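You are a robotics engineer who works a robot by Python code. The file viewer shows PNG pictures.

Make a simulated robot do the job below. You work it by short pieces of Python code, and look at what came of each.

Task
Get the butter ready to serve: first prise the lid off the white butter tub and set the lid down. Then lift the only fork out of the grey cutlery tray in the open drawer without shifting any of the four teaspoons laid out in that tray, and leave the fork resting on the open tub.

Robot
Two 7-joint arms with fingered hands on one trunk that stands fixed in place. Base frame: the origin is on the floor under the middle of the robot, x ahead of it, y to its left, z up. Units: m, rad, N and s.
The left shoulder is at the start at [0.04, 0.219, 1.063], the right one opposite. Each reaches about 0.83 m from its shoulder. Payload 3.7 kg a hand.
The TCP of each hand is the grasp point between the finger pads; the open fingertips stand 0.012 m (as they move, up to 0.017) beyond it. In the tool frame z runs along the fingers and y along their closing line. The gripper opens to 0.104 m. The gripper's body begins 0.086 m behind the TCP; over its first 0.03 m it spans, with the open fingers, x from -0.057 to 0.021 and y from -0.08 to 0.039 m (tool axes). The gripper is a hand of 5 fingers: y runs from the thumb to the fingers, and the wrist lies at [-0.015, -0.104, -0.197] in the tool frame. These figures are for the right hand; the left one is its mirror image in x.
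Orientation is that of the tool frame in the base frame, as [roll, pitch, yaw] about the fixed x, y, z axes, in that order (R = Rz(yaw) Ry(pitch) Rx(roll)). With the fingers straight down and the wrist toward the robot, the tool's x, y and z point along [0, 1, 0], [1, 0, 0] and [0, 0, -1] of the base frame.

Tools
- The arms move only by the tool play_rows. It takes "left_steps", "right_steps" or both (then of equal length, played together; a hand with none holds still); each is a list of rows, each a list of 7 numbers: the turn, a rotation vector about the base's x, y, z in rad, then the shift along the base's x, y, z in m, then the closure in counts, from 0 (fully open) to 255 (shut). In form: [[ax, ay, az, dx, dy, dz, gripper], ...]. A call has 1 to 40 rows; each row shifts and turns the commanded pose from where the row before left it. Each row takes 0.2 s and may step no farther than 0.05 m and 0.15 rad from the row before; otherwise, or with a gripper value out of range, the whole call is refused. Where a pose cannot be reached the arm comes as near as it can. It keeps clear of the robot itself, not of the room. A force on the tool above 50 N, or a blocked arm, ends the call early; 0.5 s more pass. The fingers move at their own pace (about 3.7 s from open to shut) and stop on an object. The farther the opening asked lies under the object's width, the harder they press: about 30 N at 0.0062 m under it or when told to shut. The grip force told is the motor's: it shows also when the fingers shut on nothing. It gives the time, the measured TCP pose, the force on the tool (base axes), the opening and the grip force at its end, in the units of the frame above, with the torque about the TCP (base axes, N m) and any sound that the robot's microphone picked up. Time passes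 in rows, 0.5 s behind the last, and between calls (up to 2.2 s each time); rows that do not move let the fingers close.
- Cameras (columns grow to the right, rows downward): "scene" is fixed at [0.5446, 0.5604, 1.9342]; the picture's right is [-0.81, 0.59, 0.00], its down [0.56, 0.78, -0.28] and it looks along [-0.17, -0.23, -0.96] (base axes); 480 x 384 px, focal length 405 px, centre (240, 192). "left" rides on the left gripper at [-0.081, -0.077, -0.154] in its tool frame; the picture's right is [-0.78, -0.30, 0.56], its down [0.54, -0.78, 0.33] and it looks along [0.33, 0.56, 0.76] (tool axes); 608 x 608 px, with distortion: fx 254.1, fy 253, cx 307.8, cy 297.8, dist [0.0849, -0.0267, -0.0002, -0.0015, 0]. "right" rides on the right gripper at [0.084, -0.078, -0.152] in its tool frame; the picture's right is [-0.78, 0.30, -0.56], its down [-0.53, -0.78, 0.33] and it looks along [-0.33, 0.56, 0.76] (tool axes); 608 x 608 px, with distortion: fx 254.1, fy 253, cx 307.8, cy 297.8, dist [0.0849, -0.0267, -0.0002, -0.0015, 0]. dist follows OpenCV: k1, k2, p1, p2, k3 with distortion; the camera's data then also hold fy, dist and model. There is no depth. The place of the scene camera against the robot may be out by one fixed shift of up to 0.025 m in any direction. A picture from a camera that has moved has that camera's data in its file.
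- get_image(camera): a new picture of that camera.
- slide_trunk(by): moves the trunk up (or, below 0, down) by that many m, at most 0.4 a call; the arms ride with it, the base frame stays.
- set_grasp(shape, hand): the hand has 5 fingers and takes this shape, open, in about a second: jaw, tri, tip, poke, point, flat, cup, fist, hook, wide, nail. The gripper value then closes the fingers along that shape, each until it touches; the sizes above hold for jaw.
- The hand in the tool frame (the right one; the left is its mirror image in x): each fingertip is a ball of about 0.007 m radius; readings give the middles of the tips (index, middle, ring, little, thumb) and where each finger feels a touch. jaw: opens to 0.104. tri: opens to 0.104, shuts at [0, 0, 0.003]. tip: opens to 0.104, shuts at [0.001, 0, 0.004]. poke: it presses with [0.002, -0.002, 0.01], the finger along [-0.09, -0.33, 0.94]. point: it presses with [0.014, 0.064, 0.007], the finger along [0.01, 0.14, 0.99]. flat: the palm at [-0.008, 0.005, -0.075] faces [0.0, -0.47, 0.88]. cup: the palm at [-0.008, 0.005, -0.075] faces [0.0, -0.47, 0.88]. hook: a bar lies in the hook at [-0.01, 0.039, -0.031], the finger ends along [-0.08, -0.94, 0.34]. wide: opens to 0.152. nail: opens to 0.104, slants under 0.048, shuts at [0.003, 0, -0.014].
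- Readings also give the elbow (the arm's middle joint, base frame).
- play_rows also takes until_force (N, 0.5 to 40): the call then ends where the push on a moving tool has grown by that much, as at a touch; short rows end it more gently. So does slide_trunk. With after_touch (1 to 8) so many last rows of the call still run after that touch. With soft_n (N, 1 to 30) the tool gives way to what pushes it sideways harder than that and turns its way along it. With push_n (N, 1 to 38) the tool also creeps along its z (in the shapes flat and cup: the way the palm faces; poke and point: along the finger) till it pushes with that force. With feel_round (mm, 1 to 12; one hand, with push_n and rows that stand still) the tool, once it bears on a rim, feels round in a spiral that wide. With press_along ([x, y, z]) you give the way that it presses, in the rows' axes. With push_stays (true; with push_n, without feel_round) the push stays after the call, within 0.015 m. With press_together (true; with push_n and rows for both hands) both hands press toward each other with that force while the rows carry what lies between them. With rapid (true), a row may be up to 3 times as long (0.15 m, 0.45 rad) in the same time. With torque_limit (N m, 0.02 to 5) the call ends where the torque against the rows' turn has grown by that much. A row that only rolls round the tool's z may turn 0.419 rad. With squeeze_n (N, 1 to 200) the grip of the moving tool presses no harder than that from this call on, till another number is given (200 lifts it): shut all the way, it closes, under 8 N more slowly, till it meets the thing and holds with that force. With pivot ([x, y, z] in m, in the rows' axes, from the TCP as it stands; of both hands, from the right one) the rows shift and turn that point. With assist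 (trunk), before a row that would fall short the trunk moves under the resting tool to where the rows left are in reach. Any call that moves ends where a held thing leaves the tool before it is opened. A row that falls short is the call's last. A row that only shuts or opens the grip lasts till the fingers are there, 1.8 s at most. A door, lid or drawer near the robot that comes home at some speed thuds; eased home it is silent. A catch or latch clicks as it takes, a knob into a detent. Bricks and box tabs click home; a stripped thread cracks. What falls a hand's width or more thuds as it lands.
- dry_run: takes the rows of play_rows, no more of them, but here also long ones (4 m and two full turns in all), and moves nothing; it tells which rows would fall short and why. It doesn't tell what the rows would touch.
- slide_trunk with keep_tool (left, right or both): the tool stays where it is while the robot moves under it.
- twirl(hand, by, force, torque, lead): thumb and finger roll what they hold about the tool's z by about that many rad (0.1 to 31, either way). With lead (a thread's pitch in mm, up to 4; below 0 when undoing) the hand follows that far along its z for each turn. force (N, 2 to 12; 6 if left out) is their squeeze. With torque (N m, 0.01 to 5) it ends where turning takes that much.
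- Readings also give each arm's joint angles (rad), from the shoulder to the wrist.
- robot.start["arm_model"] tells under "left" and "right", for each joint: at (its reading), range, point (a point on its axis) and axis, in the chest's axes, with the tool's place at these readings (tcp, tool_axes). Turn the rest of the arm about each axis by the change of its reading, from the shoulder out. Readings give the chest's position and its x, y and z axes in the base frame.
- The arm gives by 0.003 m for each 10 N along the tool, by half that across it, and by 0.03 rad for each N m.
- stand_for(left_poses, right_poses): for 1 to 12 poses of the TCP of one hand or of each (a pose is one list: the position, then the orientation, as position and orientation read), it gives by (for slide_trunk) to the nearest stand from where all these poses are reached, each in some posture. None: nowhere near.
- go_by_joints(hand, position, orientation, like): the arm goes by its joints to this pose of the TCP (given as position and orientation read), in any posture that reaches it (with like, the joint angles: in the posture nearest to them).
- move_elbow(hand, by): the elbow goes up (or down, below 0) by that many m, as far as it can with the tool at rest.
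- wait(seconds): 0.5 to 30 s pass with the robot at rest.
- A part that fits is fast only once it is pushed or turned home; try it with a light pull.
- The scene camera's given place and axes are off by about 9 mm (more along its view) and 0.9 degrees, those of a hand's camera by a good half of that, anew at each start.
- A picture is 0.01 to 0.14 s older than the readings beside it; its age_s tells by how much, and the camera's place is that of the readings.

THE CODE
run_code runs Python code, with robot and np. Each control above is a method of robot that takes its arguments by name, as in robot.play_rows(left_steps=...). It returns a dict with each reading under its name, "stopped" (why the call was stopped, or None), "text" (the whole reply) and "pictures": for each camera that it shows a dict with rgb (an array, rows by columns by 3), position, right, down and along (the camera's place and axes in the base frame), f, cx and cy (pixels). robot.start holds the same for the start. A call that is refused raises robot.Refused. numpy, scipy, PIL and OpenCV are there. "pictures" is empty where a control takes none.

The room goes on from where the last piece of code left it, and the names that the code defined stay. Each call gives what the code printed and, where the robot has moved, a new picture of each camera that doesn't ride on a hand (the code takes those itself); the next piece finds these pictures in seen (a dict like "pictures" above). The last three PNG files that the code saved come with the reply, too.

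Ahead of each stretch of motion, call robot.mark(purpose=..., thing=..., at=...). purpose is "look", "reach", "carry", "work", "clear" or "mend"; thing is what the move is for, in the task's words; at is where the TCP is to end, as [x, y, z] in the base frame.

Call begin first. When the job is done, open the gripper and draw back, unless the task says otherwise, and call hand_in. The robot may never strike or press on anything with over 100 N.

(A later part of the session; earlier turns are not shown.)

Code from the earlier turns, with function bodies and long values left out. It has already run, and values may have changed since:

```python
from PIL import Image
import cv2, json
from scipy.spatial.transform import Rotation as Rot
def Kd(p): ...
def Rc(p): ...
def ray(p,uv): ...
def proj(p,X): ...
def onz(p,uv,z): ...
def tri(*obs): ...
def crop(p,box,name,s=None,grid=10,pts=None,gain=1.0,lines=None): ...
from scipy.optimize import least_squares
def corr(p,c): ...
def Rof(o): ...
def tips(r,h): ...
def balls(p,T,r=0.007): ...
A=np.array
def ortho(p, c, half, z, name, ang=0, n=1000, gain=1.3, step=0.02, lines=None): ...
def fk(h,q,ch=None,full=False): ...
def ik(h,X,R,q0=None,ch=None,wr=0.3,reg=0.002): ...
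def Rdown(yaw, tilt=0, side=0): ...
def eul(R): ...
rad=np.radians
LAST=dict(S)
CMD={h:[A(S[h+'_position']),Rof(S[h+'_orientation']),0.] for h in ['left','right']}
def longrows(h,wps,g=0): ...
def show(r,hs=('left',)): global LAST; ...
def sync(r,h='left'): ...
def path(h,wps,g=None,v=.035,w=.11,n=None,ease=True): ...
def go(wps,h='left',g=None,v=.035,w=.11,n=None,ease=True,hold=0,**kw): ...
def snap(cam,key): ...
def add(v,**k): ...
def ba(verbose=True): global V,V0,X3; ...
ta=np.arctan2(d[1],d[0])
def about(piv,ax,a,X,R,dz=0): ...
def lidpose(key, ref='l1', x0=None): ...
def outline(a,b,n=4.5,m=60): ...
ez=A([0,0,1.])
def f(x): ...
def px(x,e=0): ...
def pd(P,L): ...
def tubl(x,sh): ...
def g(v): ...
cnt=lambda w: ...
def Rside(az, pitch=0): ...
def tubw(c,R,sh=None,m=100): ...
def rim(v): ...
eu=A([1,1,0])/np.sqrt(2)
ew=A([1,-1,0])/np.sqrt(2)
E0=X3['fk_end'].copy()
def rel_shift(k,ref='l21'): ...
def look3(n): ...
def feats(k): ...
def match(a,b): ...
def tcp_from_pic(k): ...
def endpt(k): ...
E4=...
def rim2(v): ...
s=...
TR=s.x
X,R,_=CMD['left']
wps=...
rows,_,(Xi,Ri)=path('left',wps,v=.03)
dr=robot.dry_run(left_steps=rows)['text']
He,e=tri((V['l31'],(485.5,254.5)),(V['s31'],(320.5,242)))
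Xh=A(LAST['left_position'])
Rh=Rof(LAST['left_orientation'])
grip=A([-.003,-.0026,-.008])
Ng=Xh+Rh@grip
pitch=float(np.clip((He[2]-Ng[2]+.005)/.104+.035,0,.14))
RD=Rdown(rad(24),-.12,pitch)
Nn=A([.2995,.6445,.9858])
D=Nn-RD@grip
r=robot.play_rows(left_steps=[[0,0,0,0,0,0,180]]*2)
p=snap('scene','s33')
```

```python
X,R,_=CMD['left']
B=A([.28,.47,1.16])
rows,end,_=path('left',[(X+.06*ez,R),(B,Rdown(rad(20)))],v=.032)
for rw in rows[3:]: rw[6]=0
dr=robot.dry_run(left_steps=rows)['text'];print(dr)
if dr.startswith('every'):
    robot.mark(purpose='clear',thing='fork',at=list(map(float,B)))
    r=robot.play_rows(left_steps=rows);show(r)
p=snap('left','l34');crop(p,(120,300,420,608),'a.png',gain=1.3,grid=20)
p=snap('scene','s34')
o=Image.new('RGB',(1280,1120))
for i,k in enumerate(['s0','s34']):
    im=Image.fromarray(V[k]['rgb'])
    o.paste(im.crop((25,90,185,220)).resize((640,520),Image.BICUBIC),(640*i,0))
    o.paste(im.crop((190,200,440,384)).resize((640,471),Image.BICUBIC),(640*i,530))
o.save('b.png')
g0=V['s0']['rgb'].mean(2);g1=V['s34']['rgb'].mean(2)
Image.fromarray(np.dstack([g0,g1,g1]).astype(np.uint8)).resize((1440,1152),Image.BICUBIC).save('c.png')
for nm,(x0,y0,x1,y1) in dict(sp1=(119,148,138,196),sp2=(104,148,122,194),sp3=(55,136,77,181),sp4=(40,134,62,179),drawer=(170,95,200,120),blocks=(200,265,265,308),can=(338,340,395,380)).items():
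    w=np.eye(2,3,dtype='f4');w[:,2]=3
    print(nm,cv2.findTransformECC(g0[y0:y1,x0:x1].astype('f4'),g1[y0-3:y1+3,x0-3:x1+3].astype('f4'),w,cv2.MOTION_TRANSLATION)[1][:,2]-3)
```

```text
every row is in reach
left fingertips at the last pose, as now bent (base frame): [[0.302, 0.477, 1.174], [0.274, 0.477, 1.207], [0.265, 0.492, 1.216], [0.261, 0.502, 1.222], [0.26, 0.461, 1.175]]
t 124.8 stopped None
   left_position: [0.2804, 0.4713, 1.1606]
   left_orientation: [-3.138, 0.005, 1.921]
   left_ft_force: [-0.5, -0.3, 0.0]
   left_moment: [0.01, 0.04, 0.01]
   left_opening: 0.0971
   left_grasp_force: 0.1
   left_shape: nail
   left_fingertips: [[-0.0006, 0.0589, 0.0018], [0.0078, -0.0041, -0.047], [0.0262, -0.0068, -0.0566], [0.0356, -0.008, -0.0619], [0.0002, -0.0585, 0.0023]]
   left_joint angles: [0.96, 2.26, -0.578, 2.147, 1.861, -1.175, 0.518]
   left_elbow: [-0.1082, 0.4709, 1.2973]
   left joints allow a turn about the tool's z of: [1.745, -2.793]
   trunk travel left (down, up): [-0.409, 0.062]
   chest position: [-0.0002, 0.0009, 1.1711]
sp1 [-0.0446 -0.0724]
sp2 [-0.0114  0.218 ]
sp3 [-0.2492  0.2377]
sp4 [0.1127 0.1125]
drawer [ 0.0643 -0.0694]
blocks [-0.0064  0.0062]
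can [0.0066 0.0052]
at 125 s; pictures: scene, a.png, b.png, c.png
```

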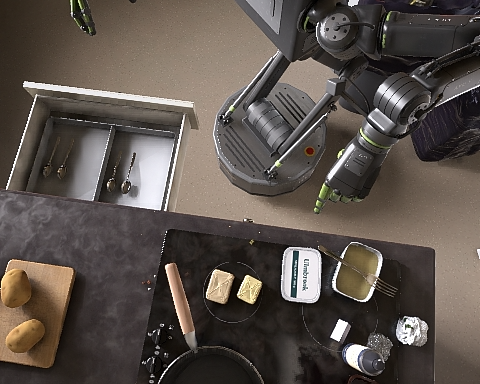

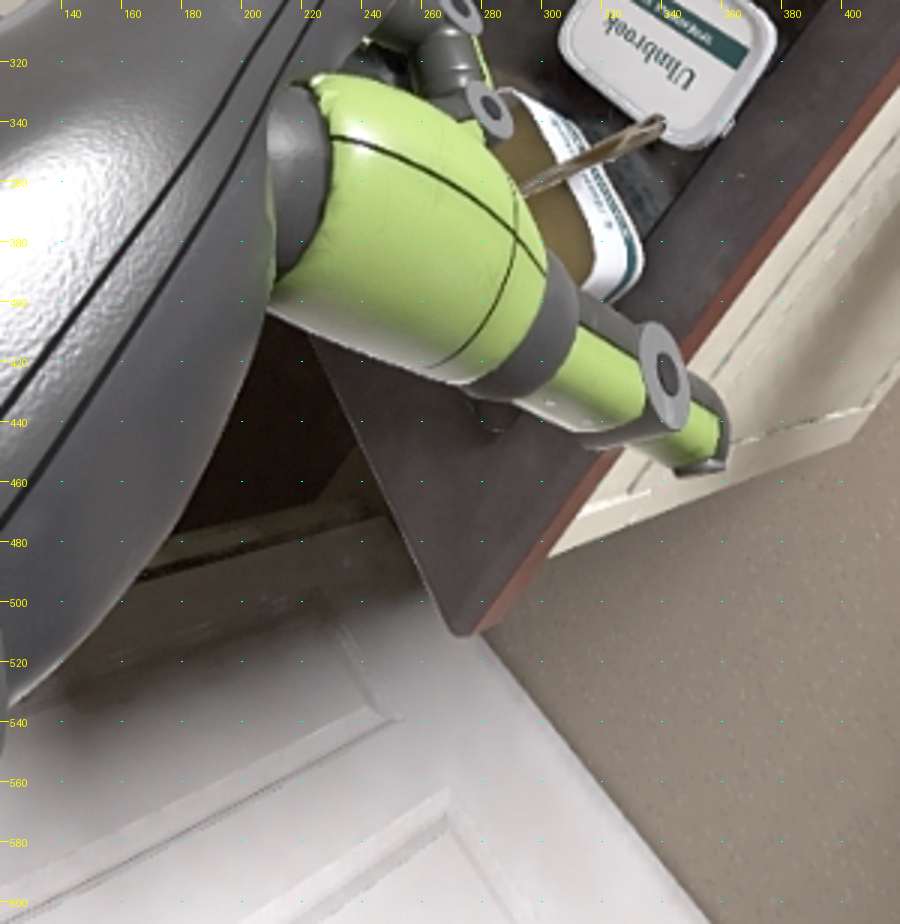

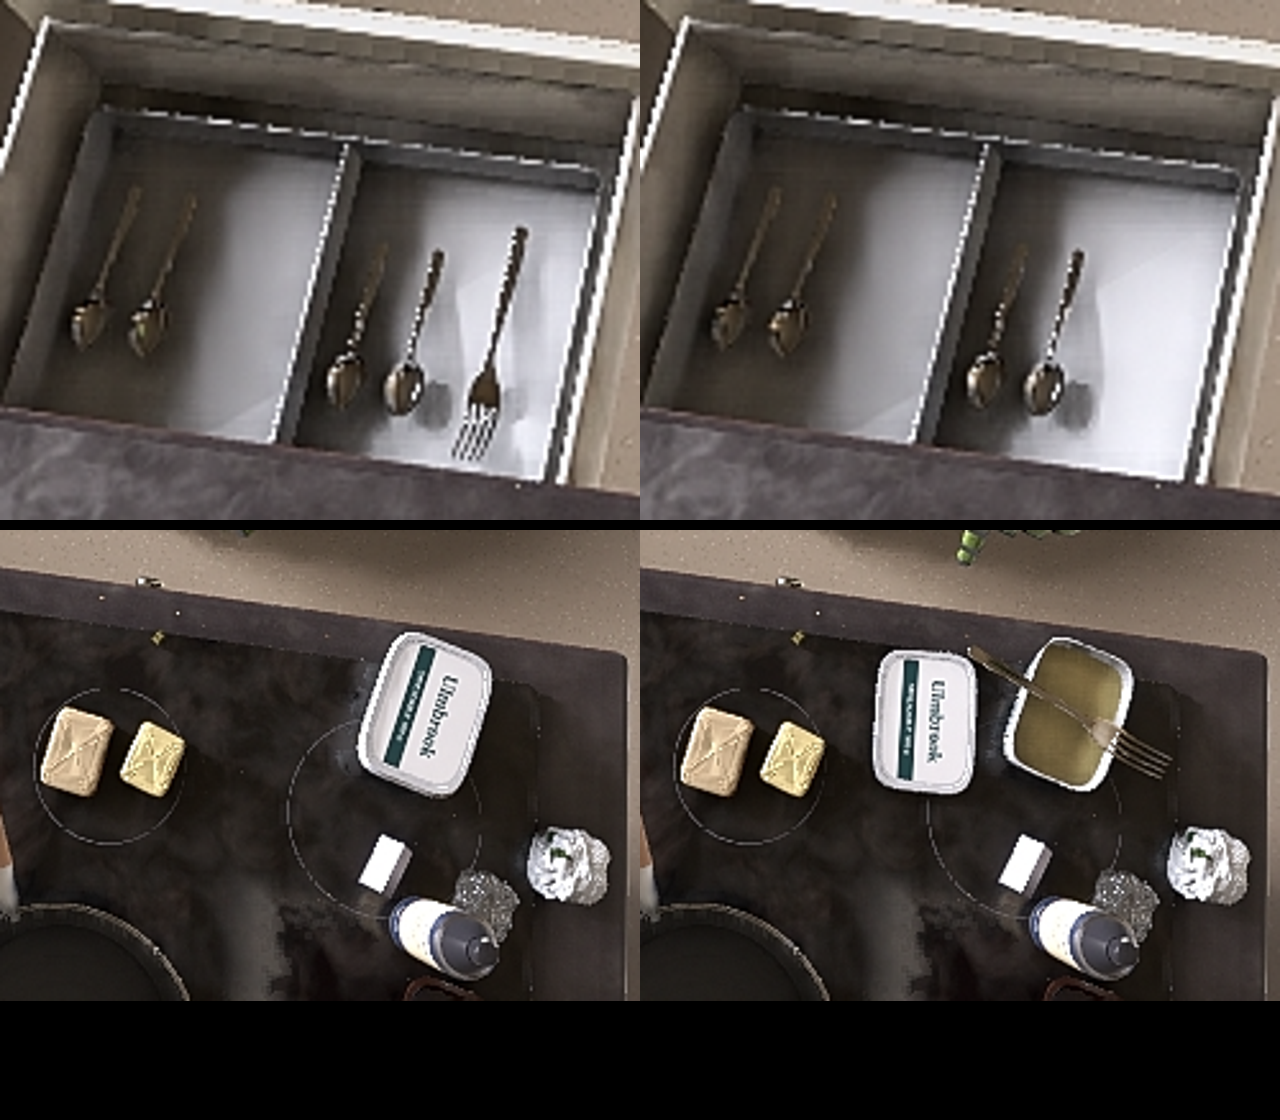

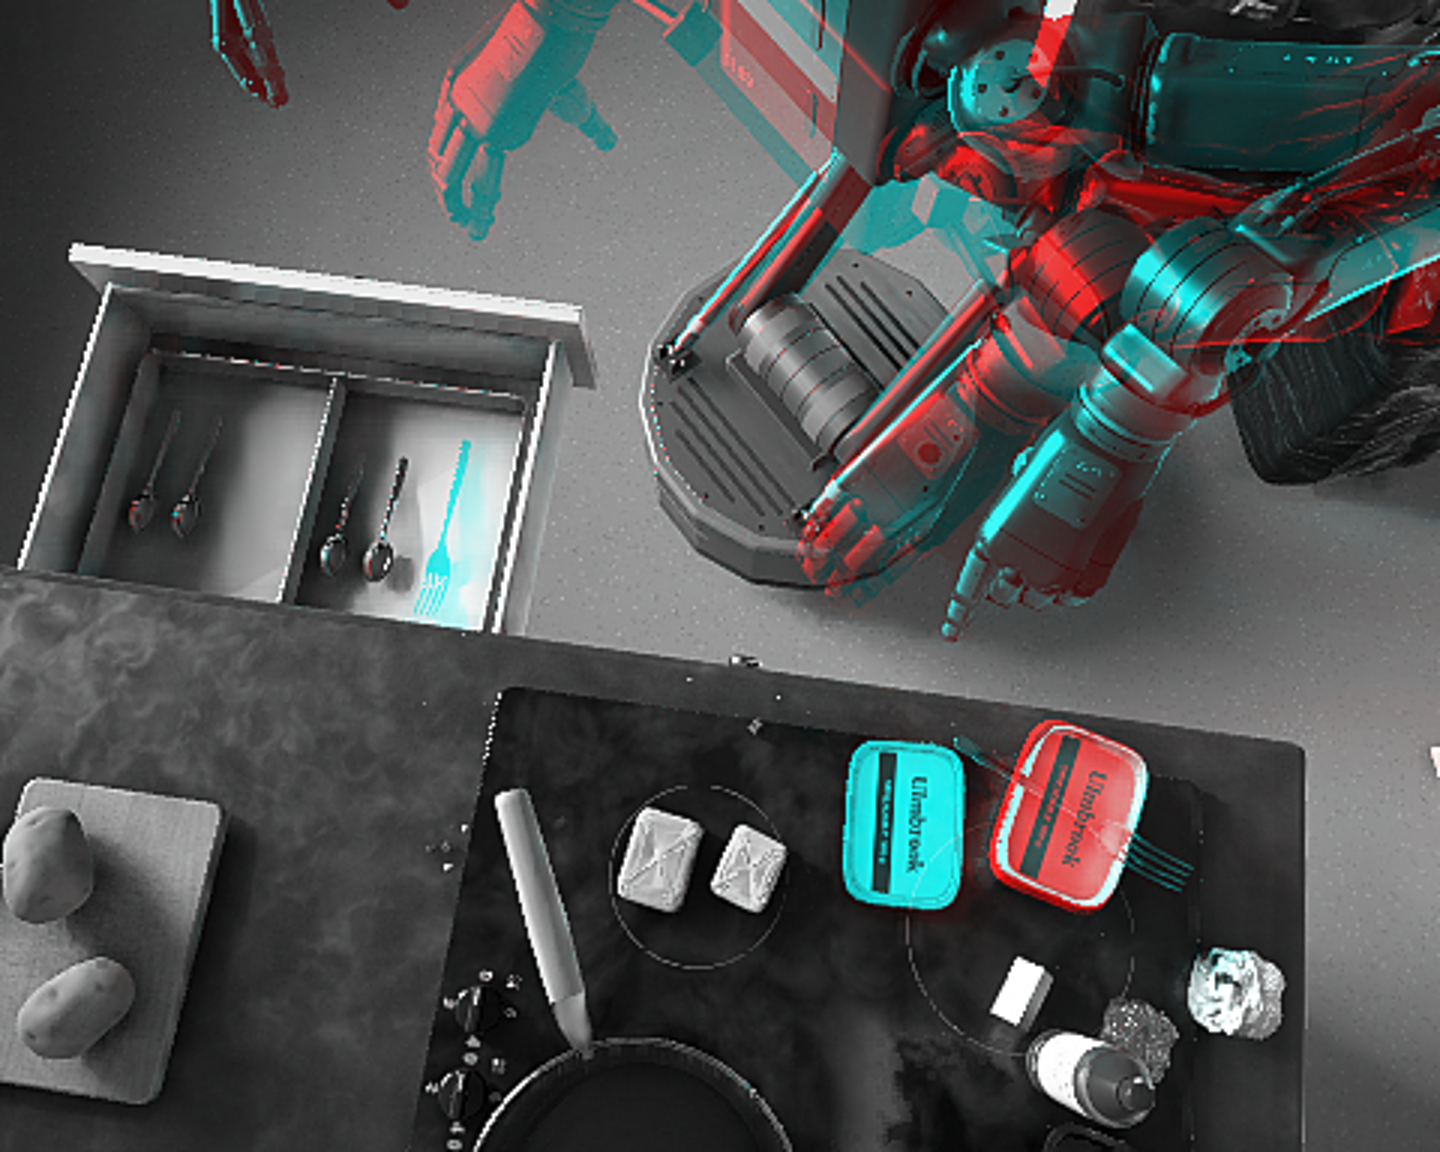

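Request:
hand_in()

```text
Handed in.
```

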